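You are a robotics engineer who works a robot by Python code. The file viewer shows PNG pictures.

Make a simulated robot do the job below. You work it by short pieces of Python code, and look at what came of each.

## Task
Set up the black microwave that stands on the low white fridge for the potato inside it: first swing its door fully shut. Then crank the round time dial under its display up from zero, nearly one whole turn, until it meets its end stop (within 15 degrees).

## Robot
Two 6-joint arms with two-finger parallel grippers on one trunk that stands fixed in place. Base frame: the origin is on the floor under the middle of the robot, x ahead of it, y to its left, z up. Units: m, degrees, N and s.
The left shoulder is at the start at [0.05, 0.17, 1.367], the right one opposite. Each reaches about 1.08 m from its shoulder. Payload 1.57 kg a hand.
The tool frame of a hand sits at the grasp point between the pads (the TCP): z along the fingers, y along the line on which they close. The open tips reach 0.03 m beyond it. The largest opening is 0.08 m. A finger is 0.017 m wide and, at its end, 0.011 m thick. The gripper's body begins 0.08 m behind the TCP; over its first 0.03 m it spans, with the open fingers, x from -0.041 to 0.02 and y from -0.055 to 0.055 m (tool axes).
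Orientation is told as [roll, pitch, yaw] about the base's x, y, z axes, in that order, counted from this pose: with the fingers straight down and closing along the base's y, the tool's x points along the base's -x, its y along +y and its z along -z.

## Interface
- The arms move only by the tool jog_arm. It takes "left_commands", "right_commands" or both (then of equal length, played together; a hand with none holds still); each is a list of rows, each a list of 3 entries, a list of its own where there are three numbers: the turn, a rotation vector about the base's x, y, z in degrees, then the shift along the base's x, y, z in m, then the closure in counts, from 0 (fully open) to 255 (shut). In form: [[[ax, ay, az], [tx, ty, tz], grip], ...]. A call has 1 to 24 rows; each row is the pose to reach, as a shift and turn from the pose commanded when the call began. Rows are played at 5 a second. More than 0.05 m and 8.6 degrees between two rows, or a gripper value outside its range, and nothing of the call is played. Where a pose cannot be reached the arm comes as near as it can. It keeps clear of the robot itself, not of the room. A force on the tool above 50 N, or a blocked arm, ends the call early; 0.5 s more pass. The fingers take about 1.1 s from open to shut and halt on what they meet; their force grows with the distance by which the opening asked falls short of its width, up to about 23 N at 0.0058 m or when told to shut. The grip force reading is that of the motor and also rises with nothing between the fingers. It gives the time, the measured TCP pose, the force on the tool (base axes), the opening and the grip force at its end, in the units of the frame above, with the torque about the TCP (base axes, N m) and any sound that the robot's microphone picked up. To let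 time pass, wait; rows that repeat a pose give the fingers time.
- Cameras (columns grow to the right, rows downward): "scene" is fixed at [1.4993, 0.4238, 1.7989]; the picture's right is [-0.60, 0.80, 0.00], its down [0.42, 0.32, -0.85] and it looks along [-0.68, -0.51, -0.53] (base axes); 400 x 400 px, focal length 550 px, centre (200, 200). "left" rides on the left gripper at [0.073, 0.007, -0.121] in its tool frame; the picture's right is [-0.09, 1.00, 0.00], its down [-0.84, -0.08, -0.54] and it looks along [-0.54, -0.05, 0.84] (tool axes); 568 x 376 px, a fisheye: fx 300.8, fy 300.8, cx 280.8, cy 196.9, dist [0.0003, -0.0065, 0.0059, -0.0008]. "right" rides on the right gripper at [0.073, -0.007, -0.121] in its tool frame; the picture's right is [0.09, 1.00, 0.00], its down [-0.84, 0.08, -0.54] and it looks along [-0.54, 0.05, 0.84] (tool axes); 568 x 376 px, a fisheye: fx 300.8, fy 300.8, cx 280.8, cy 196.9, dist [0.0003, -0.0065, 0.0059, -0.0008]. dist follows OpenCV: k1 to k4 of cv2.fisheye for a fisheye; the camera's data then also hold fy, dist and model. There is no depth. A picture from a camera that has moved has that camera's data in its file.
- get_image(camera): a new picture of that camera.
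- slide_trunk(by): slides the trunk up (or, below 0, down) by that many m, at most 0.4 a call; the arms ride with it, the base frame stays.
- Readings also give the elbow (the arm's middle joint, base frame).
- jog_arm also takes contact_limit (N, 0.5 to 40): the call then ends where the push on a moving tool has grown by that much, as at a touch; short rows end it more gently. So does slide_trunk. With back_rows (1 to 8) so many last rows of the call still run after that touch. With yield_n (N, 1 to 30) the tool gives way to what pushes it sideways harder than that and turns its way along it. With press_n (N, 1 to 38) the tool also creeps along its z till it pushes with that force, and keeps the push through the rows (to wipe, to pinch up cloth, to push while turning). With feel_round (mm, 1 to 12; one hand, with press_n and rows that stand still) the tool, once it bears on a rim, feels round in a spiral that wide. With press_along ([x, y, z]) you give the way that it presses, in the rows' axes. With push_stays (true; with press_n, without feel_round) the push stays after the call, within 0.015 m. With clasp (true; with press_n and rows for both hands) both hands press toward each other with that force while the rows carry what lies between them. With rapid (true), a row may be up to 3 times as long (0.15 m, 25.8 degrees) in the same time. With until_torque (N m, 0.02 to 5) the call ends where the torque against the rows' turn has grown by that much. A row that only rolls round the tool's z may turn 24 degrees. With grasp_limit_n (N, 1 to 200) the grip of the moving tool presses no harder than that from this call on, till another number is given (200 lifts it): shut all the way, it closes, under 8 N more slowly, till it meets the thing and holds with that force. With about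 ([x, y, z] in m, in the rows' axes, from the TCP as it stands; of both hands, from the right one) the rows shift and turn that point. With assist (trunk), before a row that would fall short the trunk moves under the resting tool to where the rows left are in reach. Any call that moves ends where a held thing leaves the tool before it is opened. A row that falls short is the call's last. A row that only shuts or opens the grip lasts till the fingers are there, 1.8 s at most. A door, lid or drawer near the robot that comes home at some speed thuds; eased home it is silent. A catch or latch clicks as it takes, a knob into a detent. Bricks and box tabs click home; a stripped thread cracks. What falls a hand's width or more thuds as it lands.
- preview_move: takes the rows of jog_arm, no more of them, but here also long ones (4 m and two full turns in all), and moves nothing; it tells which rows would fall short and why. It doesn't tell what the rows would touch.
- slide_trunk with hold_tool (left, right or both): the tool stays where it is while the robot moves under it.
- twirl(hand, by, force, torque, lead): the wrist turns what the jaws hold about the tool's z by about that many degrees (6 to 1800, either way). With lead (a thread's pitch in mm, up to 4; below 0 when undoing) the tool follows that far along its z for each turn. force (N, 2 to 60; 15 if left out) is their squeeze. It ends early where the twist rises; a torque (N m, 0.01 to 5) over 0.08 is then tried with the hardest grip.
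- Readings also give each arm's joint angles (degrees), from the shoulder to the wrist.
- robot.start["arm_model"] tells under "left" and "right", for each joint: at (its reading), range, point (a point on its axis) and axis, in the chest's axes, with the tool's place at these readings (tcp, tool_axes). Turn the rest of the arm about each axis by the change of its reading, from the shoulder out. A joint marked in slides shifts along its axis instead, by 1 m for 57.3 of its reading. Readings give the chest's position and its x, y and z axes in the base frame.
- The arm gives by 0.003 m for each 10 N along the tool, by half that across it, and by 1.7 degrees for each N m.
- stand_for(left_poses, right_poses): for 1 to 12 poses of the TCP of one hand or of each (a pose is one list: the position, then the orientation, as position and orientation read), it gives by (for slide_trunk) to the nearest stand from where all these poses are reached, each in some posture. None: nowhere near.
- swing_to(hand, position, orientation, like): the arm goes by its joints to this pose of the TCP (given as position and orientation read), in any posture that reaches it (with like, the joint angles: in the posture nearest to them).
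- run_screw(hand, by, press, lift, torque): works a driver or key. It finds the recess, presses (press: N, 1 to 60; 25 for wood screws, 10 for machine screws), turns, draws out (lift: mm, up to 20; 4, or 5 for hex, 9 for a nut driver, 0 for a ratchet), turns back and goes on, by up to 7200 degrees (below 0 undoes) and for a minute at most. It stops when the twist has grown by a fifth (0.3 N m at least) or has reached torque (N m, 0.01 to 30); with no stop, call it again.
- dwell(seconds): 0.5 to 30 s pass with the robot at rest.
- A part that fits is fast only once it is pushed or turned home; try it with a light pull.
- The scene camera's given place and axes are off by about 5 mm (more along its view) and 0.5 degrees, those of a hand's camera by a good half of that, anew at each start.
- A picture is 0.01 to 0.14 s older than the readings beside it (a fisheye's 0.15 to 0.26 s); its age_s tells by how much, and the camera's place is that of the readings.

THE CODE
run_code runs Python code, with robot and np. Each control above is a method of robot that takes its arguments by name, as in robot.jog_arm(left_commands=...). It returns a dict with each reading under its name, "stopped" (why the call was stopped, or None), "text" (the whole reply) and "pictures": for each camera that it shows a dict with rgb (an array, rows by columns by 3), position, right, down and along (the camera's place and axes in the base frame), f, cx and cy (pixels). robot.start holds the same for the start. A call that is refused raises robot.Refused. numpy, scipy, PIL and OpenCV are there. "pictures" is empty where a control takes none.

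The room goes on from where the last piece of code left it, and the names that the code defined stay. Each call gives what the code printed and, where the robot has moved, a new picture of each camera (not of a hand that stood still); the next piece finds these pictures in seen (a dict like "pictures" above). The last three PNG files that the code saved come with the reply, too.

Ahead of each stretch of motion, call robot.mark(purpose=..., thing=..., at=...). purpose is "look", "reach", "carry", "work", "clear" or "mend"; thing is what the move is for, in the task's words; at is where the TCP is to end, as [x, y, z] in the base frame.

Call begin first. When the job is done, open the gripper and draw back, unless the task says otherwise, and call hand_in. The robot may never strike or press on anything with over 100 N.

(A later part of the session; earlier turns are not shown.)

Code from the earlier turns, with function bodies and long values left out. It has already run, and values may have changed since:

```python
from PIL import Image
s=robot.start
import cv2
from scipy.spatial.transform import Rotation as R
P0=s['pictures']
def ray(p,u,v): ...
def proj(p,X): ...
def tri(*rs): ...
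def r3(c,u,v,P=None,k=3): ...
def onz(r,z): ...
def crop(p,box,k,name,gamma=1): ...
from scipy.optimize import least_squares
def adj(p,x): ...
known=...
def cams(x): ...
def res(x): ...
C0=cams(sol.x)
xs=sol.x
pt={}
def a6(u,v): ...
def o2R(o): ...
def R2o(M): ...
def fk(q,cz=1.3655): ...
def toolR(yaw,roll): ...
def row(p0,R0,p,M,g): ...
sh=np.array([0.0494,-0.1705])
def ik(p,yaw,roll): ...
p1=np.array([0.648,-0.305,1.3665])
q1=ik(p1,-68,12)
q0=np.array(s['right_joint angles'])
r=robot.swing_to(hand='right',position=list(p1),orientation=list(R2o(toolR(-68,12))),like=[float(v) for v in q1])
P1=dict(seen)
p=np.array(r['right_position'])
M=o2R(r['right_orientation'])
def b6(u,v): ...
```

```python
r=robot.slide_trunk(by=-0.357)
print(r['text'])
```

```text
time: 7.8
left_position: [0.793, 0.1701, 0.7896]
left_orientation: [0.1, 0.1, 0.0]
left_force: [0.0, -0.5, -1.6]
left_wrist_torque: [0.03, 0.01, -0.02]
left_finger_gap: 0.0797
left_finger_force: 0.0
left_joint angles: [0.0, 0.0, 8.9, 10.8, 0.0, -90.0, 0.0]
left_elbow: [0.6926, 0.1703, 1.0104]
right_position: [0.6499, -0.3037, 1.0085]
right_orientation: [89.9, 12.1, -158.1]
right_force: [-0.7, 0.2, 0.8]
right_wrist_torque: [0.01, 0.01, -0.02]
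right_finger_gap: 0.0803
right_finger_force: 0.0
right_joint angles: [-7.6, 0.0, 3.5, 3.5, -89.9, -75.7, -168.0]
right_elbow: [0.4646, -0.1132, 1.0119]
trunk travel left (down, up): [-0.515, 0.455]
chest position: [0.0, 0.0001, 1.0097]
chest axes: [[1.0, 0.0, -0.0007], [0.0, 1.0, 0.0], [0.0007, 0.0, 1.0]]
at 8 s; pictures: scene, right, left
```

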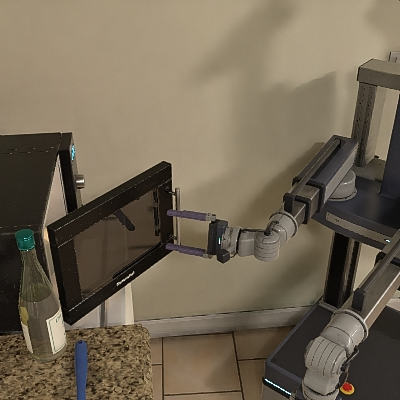

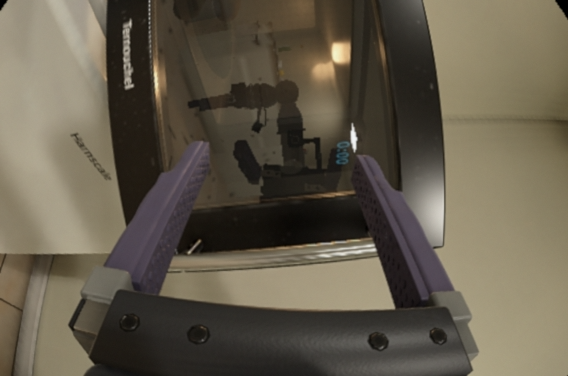

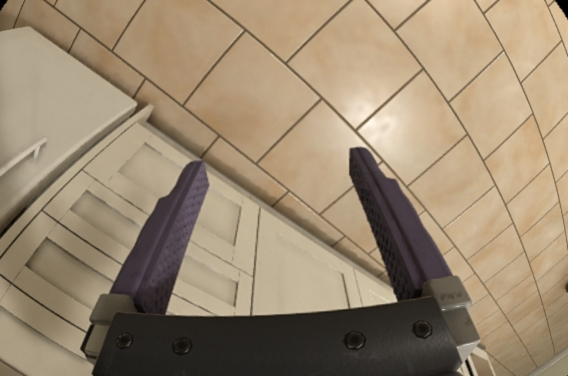

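```python
H=np.array([0.943,-0.392]); Z=1.0088
pc=np.array(r['right_position']); Rc=o2R(r['right_orientation'])
tip0=pc+Rc[:,2]*.03; d=tip0[:2]-H; rad0=np.linalg.norm(d); a0=np.degrees(np.arctan2(d[1],d[0]))%360; print(rad0,a0)
Rc=toolR(-68,12)
N=24; v=np.minimum(1,np.minimum(np.arange(1,N+1)/5,np.arange(N,0,-1)/6)); u=np.cumsum(v)/v.sum()
rows=[]
for t in u:
    a=np.radians(a0+(221.5-a0)*t); rad=rad0+(0.285-rad0)*min(1,t*4)
    M=toolR(-68+23*t,12); p=np.r_[H+rad*np.array([np.cos(a),np.sin(a)]),pc[2]]-M[:,2]*.03
    rows.append(row(pc,Rc,p,M,255))
pv=robot.preview_move(right_commands=rows)['text']; print(pv)
if 'fall short' not in pv or 'no row' in pv.lower():
    robot.mark(purpose='work',thing='microwave door',at=[float(x) for x in p+M[:,2]*.018])
    r=robot.jog_arm(right_commands=rows); print(r['text'])
```

```text
0.28831272708058153 167.8932219483997
every row is in reach
time: 13.7
left_position: [0.7929, 0.1697, 0.7899]
left_orientation: [0.1, 0.1, 0.0]
left_force: [0.1, -0.8, 0.2]
left_wrist_torque: [-0.01, 0.03, -0.01]
left_finger_gap: 0.0797
left_finger_force: 0.1
left_joint angles: [0.0, 0.0, 8.9, 10.7, 0.0, -90.0, 0.0]
left_elbow: [0.6926, 0.1703, 1.0104]
right_position: [0.706, -0.5611, 1.0086]
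right_orientation: [90.0, 11.9, -135.1]
right_force: [0.2, 0.4, 0.4]
right_wrist_torque: [-0.04, 0.01, 0.0]
right_finger_gap: 0.0
right_finger_force: 15.0
right_joint angles: [25.2, 0.0, 4.4, 4.4, -90.1, -19.9, -167.9]
right_elbow: [0.4634, -0.3631, 1.01]
right joints allow a turn about the tool's z of: [340.0, 0.0]
trunk travel left (down, up): [-0.515, 0.455]
chest position: [-0.0001, -0.0003, 1.0099]
chest axes: [[1.0, 0.0, -0.0006], [0.0, 1.0, 0.0004], [0.0006, -0.0004, 1.0]]
heard: click
at 14 s; pictures: scene, right
```

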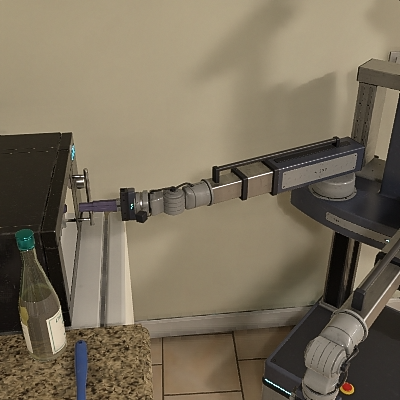

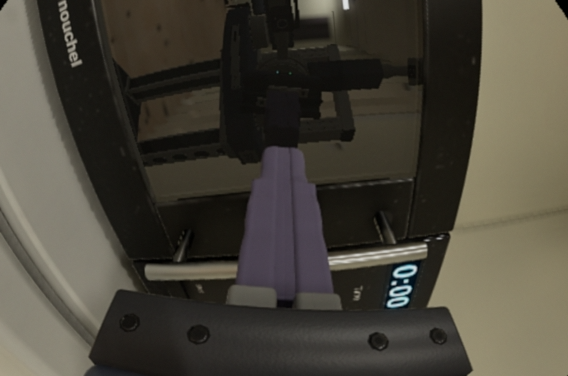

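```python
P2=dict(seen)
crop(P2['scene'],(0,120,140,340),6,'a.png',.6)
crop(P2['right'],(0,0,568,376),3,'b.png',.6)
for X in([0.678,-0.655,1.138],[0.678,-0.655,.87],[0.6025,-0.7309,1.138]): print(proj(P2['right'],X)*3)
```

```text
[1347.3861  709.4552]
[400.1192 792.8306]
[1270.3984  936.6799]
at 14 s; pictures: a.png, b.png
```

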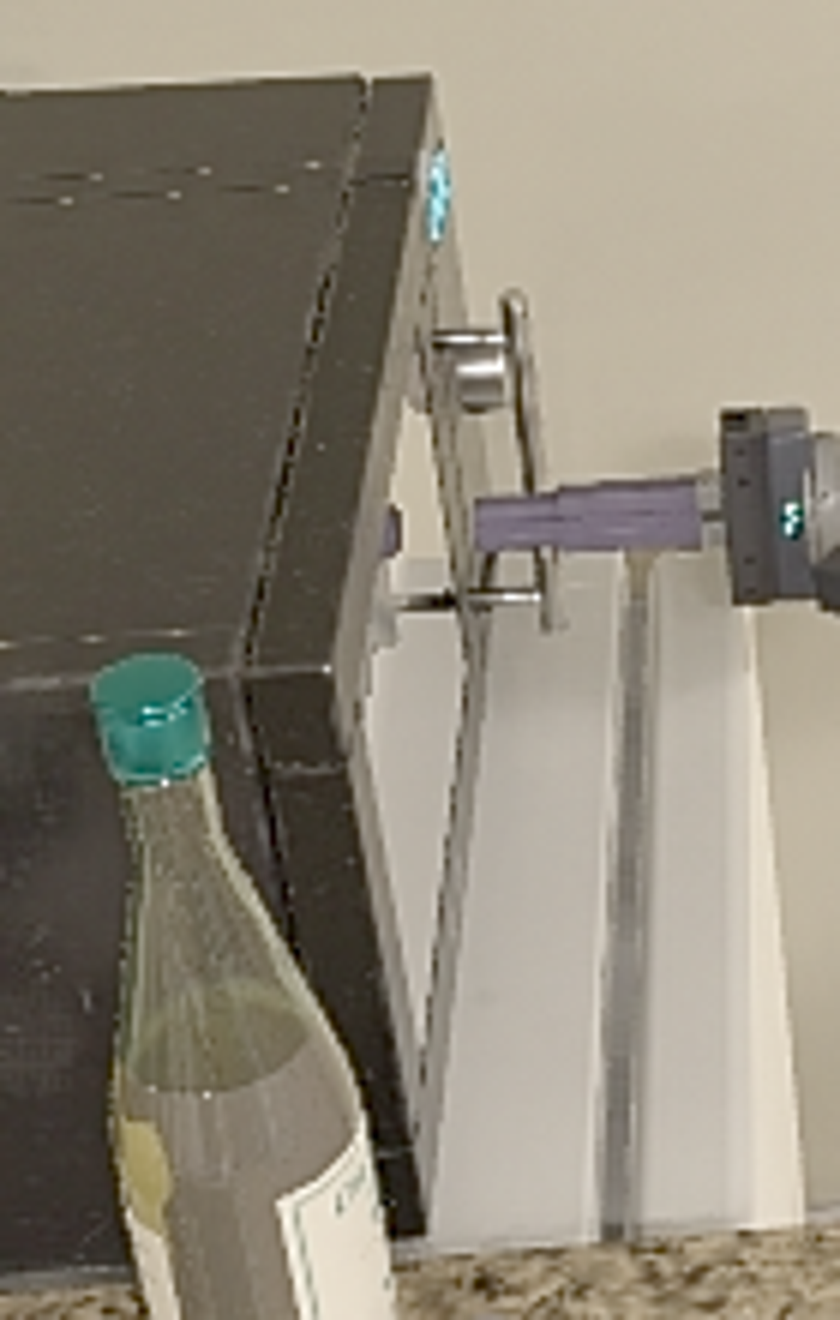

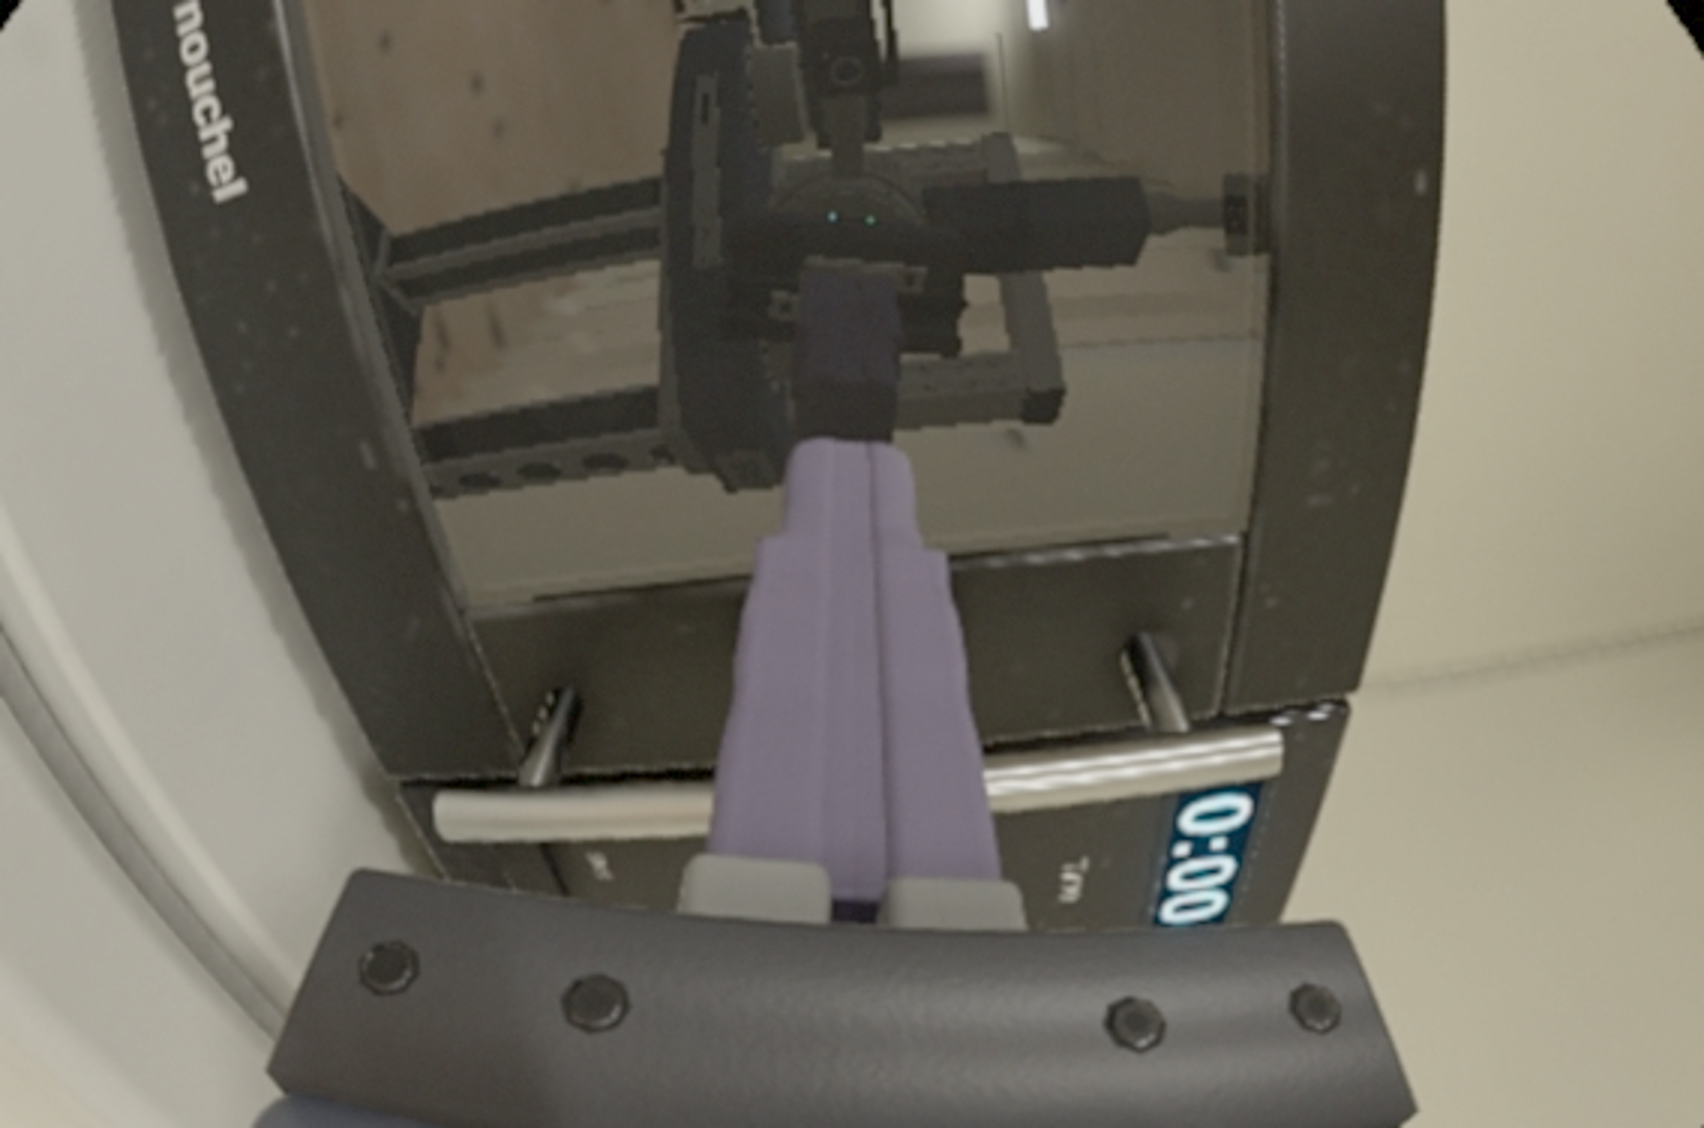

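```python
n=np.array([-1,1,0])/2**.5; l=np.array([1,1,0])/2**.5; D=np.array([0.6248,-0.6785,1.009])
pc=np.array(r['right_position']); Rc=toolR(-45,12)
tip0=pc-n*.03; o0=tip0@n+.9428; l0=tip0@l; l1=D@l
B=np.array([[l0,o0],[l0,.095],[l1,.095],[l1,.042]])
N=13; rows=[]
for i in range(1,N+1):
    t=i/N; t=.5*t+.5*t*t*(3-2*t)
    b=(1-t)**3*B[0]+3*(1-t)**2*t*B[1]+3*(1-t)*t*t*B[2]+t**3*B[3]
    print(b,end=' ')
    rows.append([[0,0,0],list(l*(b[0]-l0)+n*(b[1]-o0)),255 if i<4 else 55])
pv=robot.preview_move(right_commands=rows)['text']; print(pv)
if 'every row' in pv:
    robot.mark(purpose='reach',thing='time dial',at=[float(x) for x in D+n*.014])
    r=robot.jog_arm(right_commands=rows); print(r['text'])
```

```text
[0.1016 0.0273] [0.0978 0.0396] [0.0901 0.052 ] [0.0778 0.0632] [0.0615 0.0718] [0.0423 0.0772] [0.0222 0.0791] [0.003  0.0774] [-0.0133  0.0726] [-0.0256  0.0656] [-0.0333  0.0574] [-0.0371  0.0491] [-0.038  0.042] every row is in reach
time: 16.9
left_position: [0.7928, 0.1696, 0.79]
left_orientation: [0.2, 0.1, 0.0]
left_force: [-0.1, 0.9, 0.1]
left_wrist_torque: [0.03, -0.03, 0.0]
left_finger_gap: 0.0797
left_finger_force: 0.0
left_joint angles: [0.0, 0.0, 8.9, 10.7, 0.0, -90.0, 0.0]
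left_elbow: [0.6926, 0.1703, 1.0104]
right_position: [0.5887, -0.6419, 1.0097]
right_orientation: [90.0, 11.8, -134.9]
right_force: [0.4, -0.3, 0.7]
right_wrist_torque: [-0.04, 0.02, 0.02]
right_finger_gap: 0.0626
right_finger_force: 0.1
right_joint angles: [39.6, 0.0, 2.8, 2.8, -91.7, -5.3, -166.4]
right_elbow: [0.3554, -0.4224, 1.0104]
right joints allow a turn about the tool's z of: [0.0, -10.0]
trunk travel left (down, up): [-0.515, 0.455]
chest position: [-0.0002, -0.0004, 1.0099]
chest axes: [[1.0, 0.0, -0.0005], [0.0, 1.0, 0.0005], [0.0005, -0.0005, 1.0]]
at 17 s; pictures: scene, right
```

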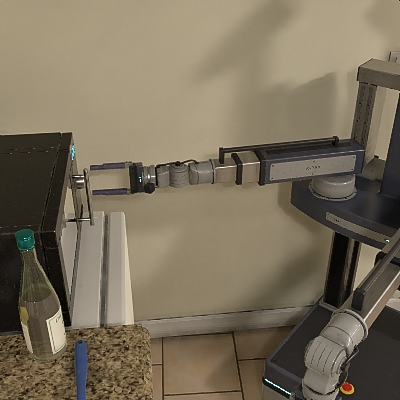

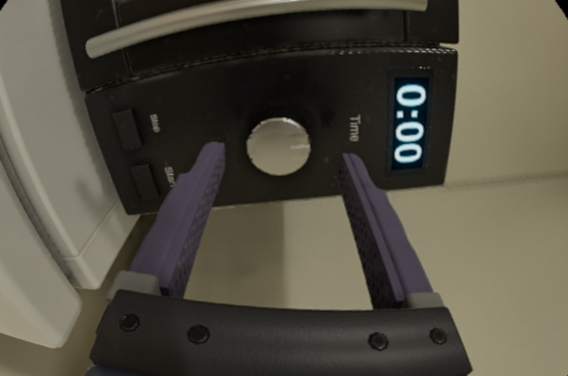

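```python
P3=dict(seen)
crop(P3['right'],(190,90,380,210),8,'a.png',.7)
crop(P3['right'],(0,0,568,376),3,'b.png',.6)
crop(P3['scene'],(55,140,175,220),10,'c.png',.7)
pc=np.array(r['right_position']); Mc=o2R(r['right_orientation'])
f=lambda X:(proj(P3['right'],X)-[190,90])*8
print('dial',f(D))
for sy in(-1,1):
    for sx in(-1,1): print(sy,sx,f(pc+Mc@[sx*.0085,sy*.0313,.03]))
print(robot.preview_move(right_commands=[[list(-n*a),list(-n*.037),255] for a in range(20,341,20)])['text'])
```

```text
dial [726.6636 468.0995]
-1 -1 [288.4496 658.2996]
-1 1 [289.8727 439.3256]
1 -1 [1155.2176  726.9279]
1 1 [1198.1336  515.3436]
every row is in reach
at 17 s; pictures: scene, a.png, b.png, c.png
```

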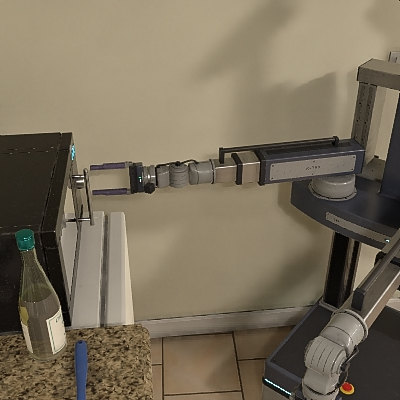

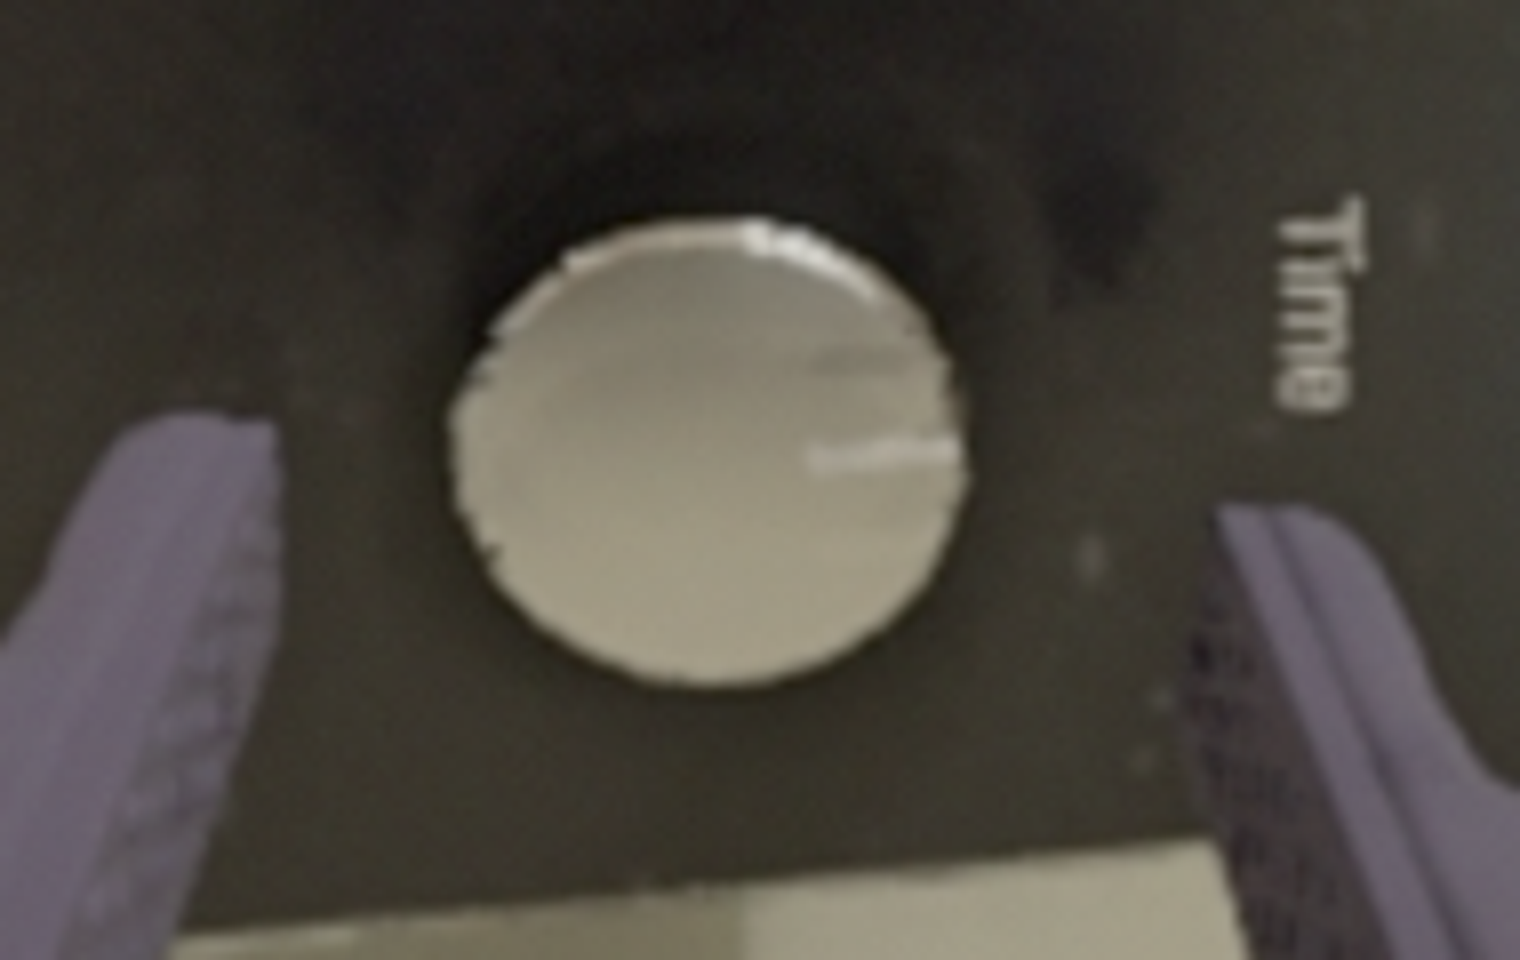

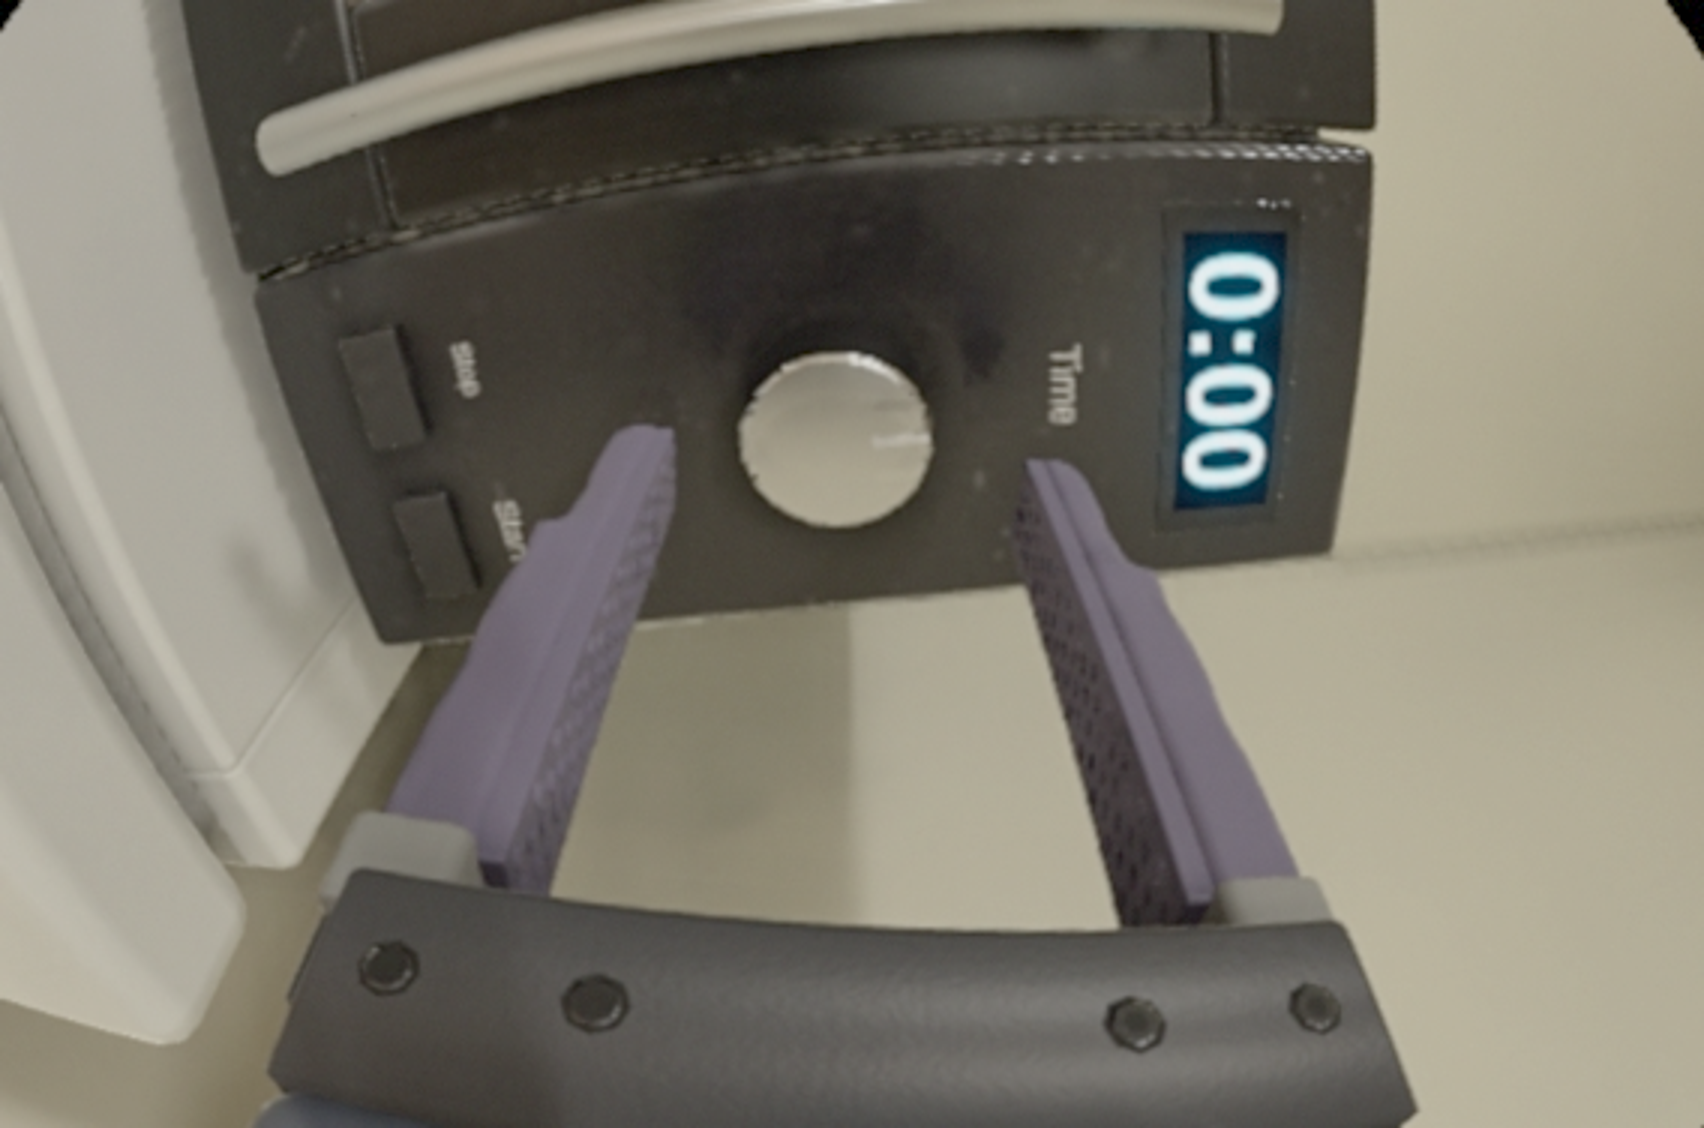

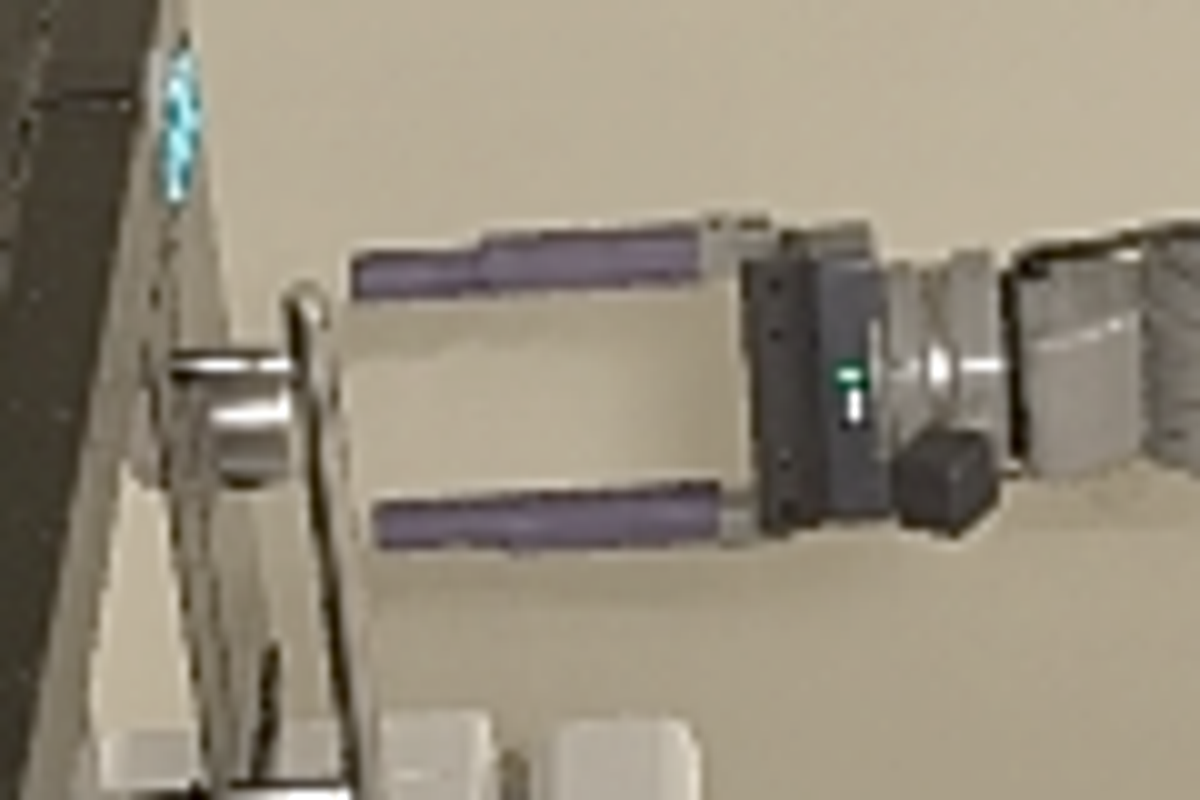

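```python
V={0:P0['right'],1:P1['right'],2:P2['right'],3:P3['right']}
def adjc(p,x):
    A=np.c_[p['right'],p['down'],p['along']]; return adj(p,np.r_[A@x[:3],A@x[3:6]])
g6=lambda u,v:(u/6,120+v/6); g3=lambda u,v:(u/3,v/3); g8=lambda u,v:(190+u/8,90+v/8)
F={'dial':{0:g3(341,688),1:g6(685,408),3:g8(709,462),'s':g3(252,544)},
'tr':{0:g3(64,853),3:g3(1333,553),'s':g3(216,398)},
'br':{0:g3(362,485),1:g6(500,476),3:g3(384,646)},
'tl':{2:g3(1351,702),3:g3(1374,147),'s':g6(415,176)},
'bl':{2:g3(398,787),3:g3(254,288)},
'dt':{2:g3(1356,690),3:g3(1376,128)},
'db':{2:g3(386,776),3:g3(243,271)},
'disp1':{2:g3(1261,782),3:g3(1287,232),1:g6(915,248)},
'disp2':{2:g3(1179,794),3:g3(1184,232),1:g6(852,260)},
'disp3':{0:(338/6,140+738/6),3:g3(1174,510)},
'disp4':{0:(281/6,140+830/6),3:g3(1266,502)}}
kn=[(X,np.array(uv)/3) for X,uv in known]+[(pc+Mc@[0,.0368,.03],np.array([55+35.2,140+27.8])),(pc+Mc@[0,-.0368,.03],np.array([55+37.6,140+52.6]))]
p1m=np.array([0.6488,-0.3048,1.3661]);M1=o2R([89.9,12.2,-158.1])
kn+=[(p1m+M1@[0,.0455,.03],np.array([140+176/8,50+172/8])),(p1m+M1@[0,-.0455,.03],np.array([140+165/8,50+515/8]))]
def cams2(x):
    C={k:adjc(v,x[:6]) for k,v in V.items()}; C['s']=adj(P0['scene'],x[6:12]); return C
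def res2(x):
    C=cams2(x);rr=[]
    for nme,ob in F.items():
        X=x[12+3*list(F).index(nme):][:3]
        for c,uv in ob.items(): rr+=list((proj(C[c],X)-uv)/1.)
    for X,uv in kn: rr+=list((proj(C['s'],X)-uv)/.8)
    rr+=list((proj(C[3],pc+Mc@[.0085,-.0313,.03])-g8(274,425))/2)+list((proj(C[3],pc+Mc@[.0085,.0313,.03])-g8(1218,506))/2)
    return np.r_[rr,x[:3]/.005,x[3:6]/.003,x[6:9]/.009,x[9:12]/.005]
X0=np.concatenate([tri(*[ray(C0['scene'] if c=='s' else V[c],*uv) for c,uv in ob.items()])[0] for ob in F.values()])
so=least_squares(res2,np.r_[np.zeros(6),xs[:6],X0]); print(so.x[:12],np.std(so.fun))
Q=dict(zip(F,so.x[12:].reshape(-1,3))); C2=cams2(so.x)
for k,X in Q.items(): print(k,X,'l %.4f n %.4f'%(X@l,X@n))
print('tcp l %.4f n %.4f z %.4f'%(pc@l,pc@n,pc[2]))
rim=[(449,440),(710,216),(969,470),(715,688),(520,605),(905,610),(560,268),(890,285)]
pts=[]
for uv in rim:
    o,d=ray(C2[3],*g8(*uv)); X=o+d*((Q['dial']-o)@n)/(d@n); pts.append([X@l,X[2]])
pts=np.array(pts); cf=least_squares(lambda c:np.linalg.norm(pts-c[:2],axis=1)-c[2],[-.038,1.009,.02]); print(cf.x,cf.fun)
```

```text
[-0.0013 -0.0076 -0.0003  0.0014 -0.0002  0.003   0.003  -0.0035  0.0151
 -0.0058 -0.002   0.0012] 0.4507793837676707
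dial [ 0.6252 -0.6792  1.0077] l -0.0382 n -0.9223
tr [ 0.6029 -0.731   1.1363] l -0.0906 n -0.9432
br [ 0.6035 -0.733   0.8682] l -0.0916 n -0.9450
tl [ 0.6804 -0.6562  1.1374] l 0.0171 n -0.9451
bl [ 0.68   -0.6563  0.8691] l 0.0167 n -0.9449
dt [ 0.6836 -0.6532  1.1379] l 0.0215 n -0.9453
db [ 0.6832 -0.6522  0.8677] l 0.0219 n -0.9442
disp1 [ 0.6632 -0.668   1.1123] l -0.0034 n -0.9413
disp2 [ 0.6634 -0.6685  1.0876] l -0.0036 n -0.9418
disp3 [ 0.6152 -0.7176  1.0874] l -0.0724 n -0.9424
disp4 [ 0.6145 -0.7156  1.1119] l -0.0714 n -0.9405
tcp l -0.0376 n -0.8702 z 1.0097
[-0.0383  1.0078  0.0197] [ 0.0004  0.0001  0.     -0.     -0.0003  0.0001 -0.0003 -0.0001]
at 17 s; pictures: none, as the robot has not moved
```

```python
dv=-n*.038+np.array([0,0,-.001]); tilt=l*0.25
print(R.from_rotvec(np.radians(tilt)).apply(-n))
rows=[[list(tilt*t),list(dv*t),55] for t in(.2,.5,.8,.95,1)]+[[list(tilt),list(dv),255]]
robot.mark(purpose='reach',thing='time dial',at=[float(x) for x in pc+dv])
r=robot.jog_arm(right_commands=rows,grasp_limit_n=14); print(r['text'])
```

```text
[ 0.7071 -0.7071 -0.0044]
time: 19.7
left_position: [0.7933, 0.17, 0.7891]
left_orientation: [0.2, 0.1, 0.0]
left_force: [0.7, 0.0, 1.0]
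left_wrist_torque: [-0.01, 0.01, -0.03]
left_finger_gap: 0.0797
left_finger_force: 0.1
left_joint angles: [0.0, 0.0, 8.9, 10.7, 0.0, -90.0, 0.0]
left_elbow: [0.6926, 0.1703, 1.0104]
right_position: [0.6171, -0.6698, 1.0073]
right_orientation: [89.6, 11.8, -135.0]
right_force: [-2.0, 2.1, -0.4]
right_wrist_torque: [0.21, 0.21, -0.01]
right_finger_gap: 0.0407
right_finger_force: 12.8
right_joint angles: [40.1, 0.0, 3.9, 3.9, -86.8, -4.9, -171.3]
right_elbow: [0.3836, -0.4488, 1.0093]
right joints allow a turn about the tool's z of: [340.0, 0.0]
trunk travel left (down, up): [-0.515, 0.455]
chest position: [-0.0002, -0.0004, 1.0099]
chest axes: [[1.0, 0.0, -0.0006], [0.0, 1.0, 0.0006], [0.0006, -0.0006, 1.0]]
at 20 s; pictures: scene, right
```

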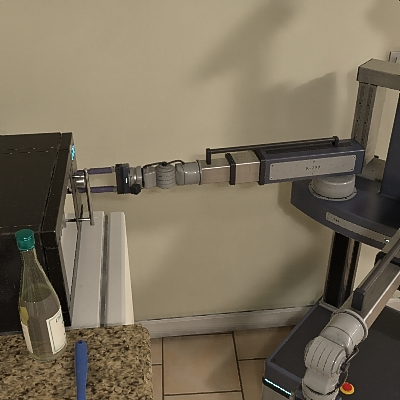

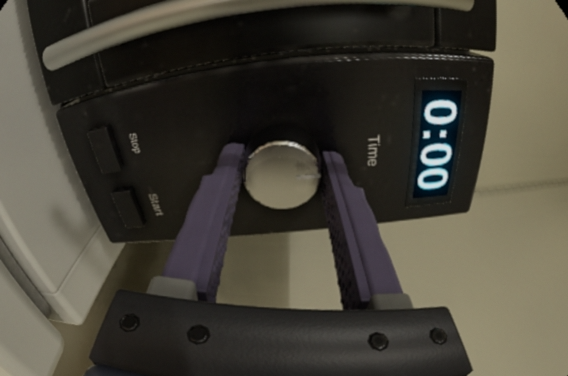

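```python
P4=dict(seen); r4=r
ax=R.from_rotvec(np.radians(tilt)).apply(-n)
steps=[8,16]+[22]*10+[18,12]+[7]*5+[6]*5
ang=np.cumsum(steps); print(ang)
rows=[[list(ax*a),[0,0,0],255] for a in ang]
pv=robot.preview_move(right_commands=rows)['text']; print(pv)
if 'every row' in pv:
    robot.mark(purpose='work',thing='time dial',at=r['right_position'])
    r=robot.jog_arm(right_commands=rows,until_torque=0.22); print(r['text'])
```

```text
[  8  24  46  68  90 112 134 156 178 200 222 244 262 274 281 288 295 302
 309 315 321 327 333 339]
every row is in reach
time: 25.1
left_position: [0.7932, 0.1699, 0.7891]
left_orientation: [0.2, 0.1, 0.0]
left_force: [0.1, 0.2, 0.0]
left_wrist_torque: [-0.02, -0.01, -0.01]
left_finger_gap: 0.0797
left_finger_force: 0.0
left_joint angles: [0.0, 0.0, 8.9, 10.7, 0.0, -90.0, 0.0]
left_elbow: [0.6926, 0.1703, 1.0104]
right_position: [0.6174, -0.6693, 1.0072]
right_orientation: [89.7, -11.2, -135.2]
right_force: [-1.5, 0.0, 0.5]
right_wrist_torque: [0.15, 0.14, -0.02]
right_finger_gap: 0.0417
right_finger_force: 15.1
right_joint angles: [39.9, 0.0, 3.9, 3.9, -87.4, -5.4, 166.2]
right_elbow: [0.3853, -0.4505, 1.0081]
right joints allow a turn about the tool's z of: [10.0, -340.0]
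trunk travel left (down, up): [-0.515, 0.455]
chest position: [0.0005, -0.0001, 1.0086]
chest axes: [[1.0, 0.0, -0.0007], [0.0, 1.0, 0.0008], [0.0007, -0.0008, 1.0]]
heard: click, click, click, click
stopped in row 24 (right hand): the torque grew by the amount asked; the commanded pose is now the measured one
at 25 s; pictures: scene, right
```

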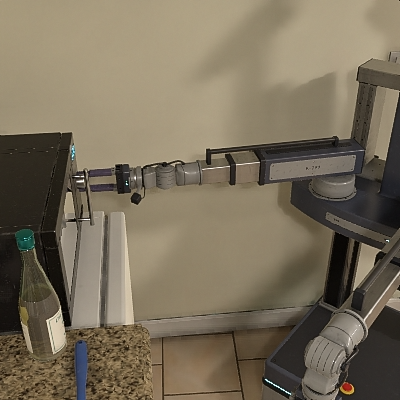

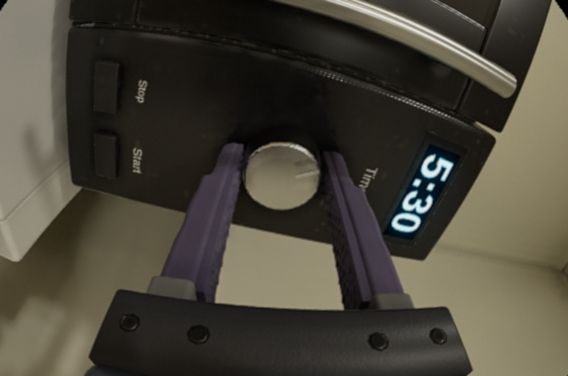

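```python
P5=dict(seen)
def rect(p,nn=-0.9223,w=.03,N=600):
    q=adjc(p,so.x[:6]); g=np.linspace(-w,w,61)
    mp=np.array([[proj(q,l*(-.038-a)+n*nn+[0,0,1.0078-b]) for a in g] for b in g],np.float32)-.5
    mp=cv2.resize(mp,(N,N),interpolation=cv2.INTER_LINEAR)
    return cv2.remap(p['rgb'],mp[...,0],mp[...,1],cv2.INTER_CUBIC)
im=np.hstack([rect(P4['right']),rect(P5['right'])]).astype(float)
Image.fromarray(np.clip(im*1.6,0,255).astype(np.uint8)).save('a.png')
```

```text
at 25 s; pictures: a.png
```

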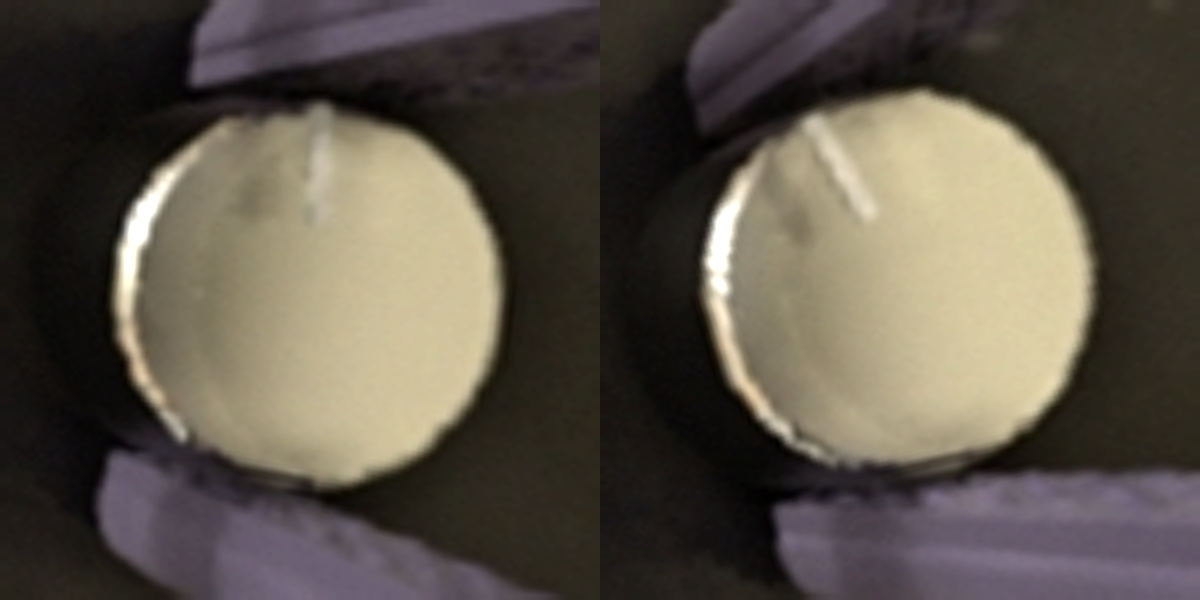

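```python
pc=np.array(r['right_position'])
rows=[[[0,0,0],[0,0,0],0]]+[[[0,0,0],list(n*d),0] for d in(.01,.03,.06,.085,.10,.11)]
pv=robot.preview_move(right_commands=rows)['text']; print(pv)
if 'every row' in pv:
    robot.mark(purpose='clear',thing='time dial',at=[float(x) for x in pc+n*.11])
    r=robot.jog_arm(right_commands=rows); print(r['text'])
    p=robot.get_image(camera='right')['pictures']['right']
    Image.fromarray(np.clip(rect(p)*1.5,0,255).astype(np.uint8)).save('a.png')
    crop(robot.get_image(camera='scene')['pictures']['scene'],(0,120,140,340),6,'b.png',.6)
```

```text
every row is in reach
time: 27.9
left_position: [0.793, 0.1702, 0.7892]
left_orientation: [0.2, 0.1, 0.0]
left_force: [0.3, -0.6, 0.1]
left_wrist_torque: [0.01, 0.01, 0.02]
left_finger_gap: 0.0797
left_finger_force: 0.1
left_joint angles: [0.0, 0.0, 8.9, 10.7, 0.0, -90.0, 0.0]
left_elbow: [0.6926, 0.1703, 1.0104]
right_position: [0.5389, -0.5913, 1.0077]
right_orientation: [89.6, -11.7, -135.2]
right_force: [0.3, -0.3, -0.6]
right_wrist_torque: [0.0, 0.0, 0.01]
right_finger_gap: 0.0795
right_finger_force: 0.0
right_joint angles: [38.4, 0.0, 0.7, 0.7, -87.4, -6.9, 165.8]
right_elbow: [0.3035, -0.3742, 1.0131]
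right joints allow a turn about the tool's z of: [0.0, -340.0]
trunk travel left (down, up): [-0.515, 0.455]
chest position: [0.0003, 0.0003, 1.0086]
chest axes: [[1.0, 0.0, -0.0004], [0.0, 1.0, 0.0004], [0.0004, -0.0004, 1.0]]
at 28 s; pictures: scene, right, a.png, b.png
```

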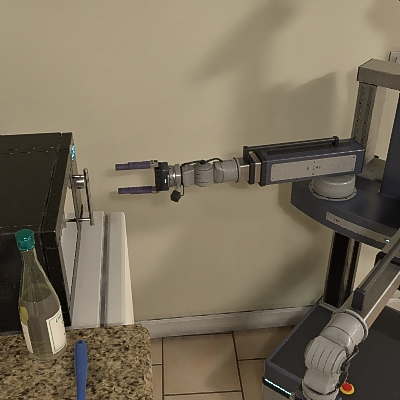

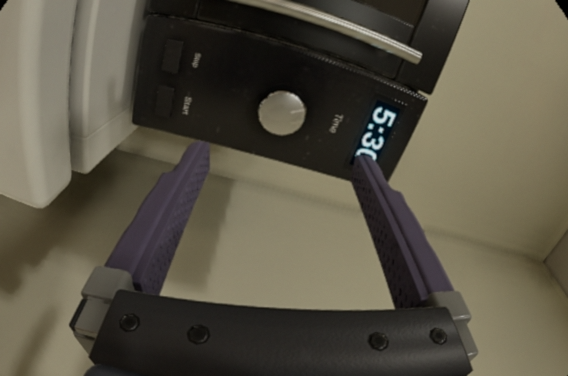

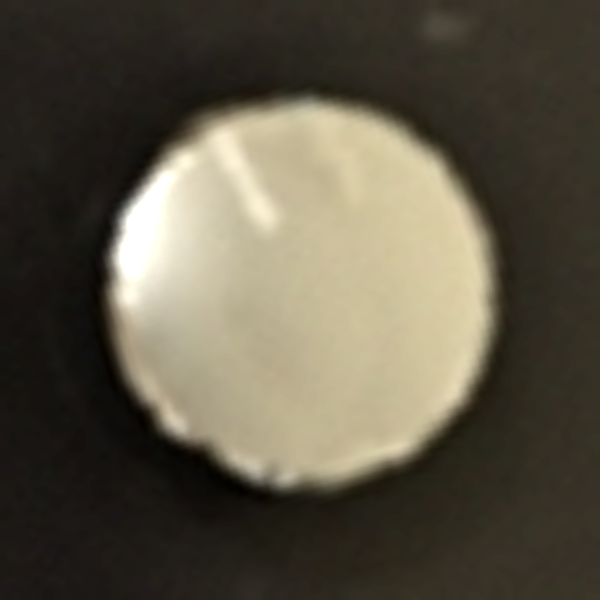

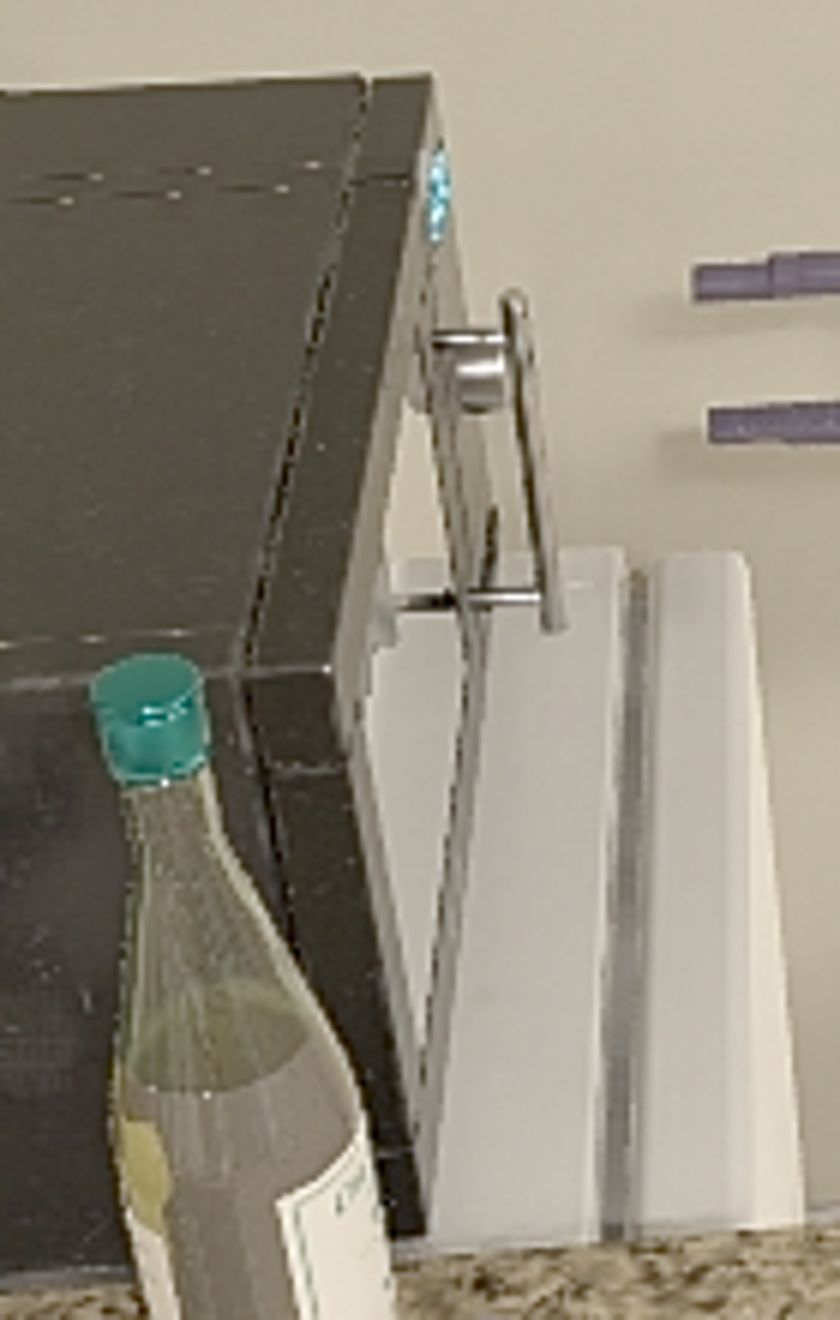

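Request:
hand_in()

```text
Handed in.
```

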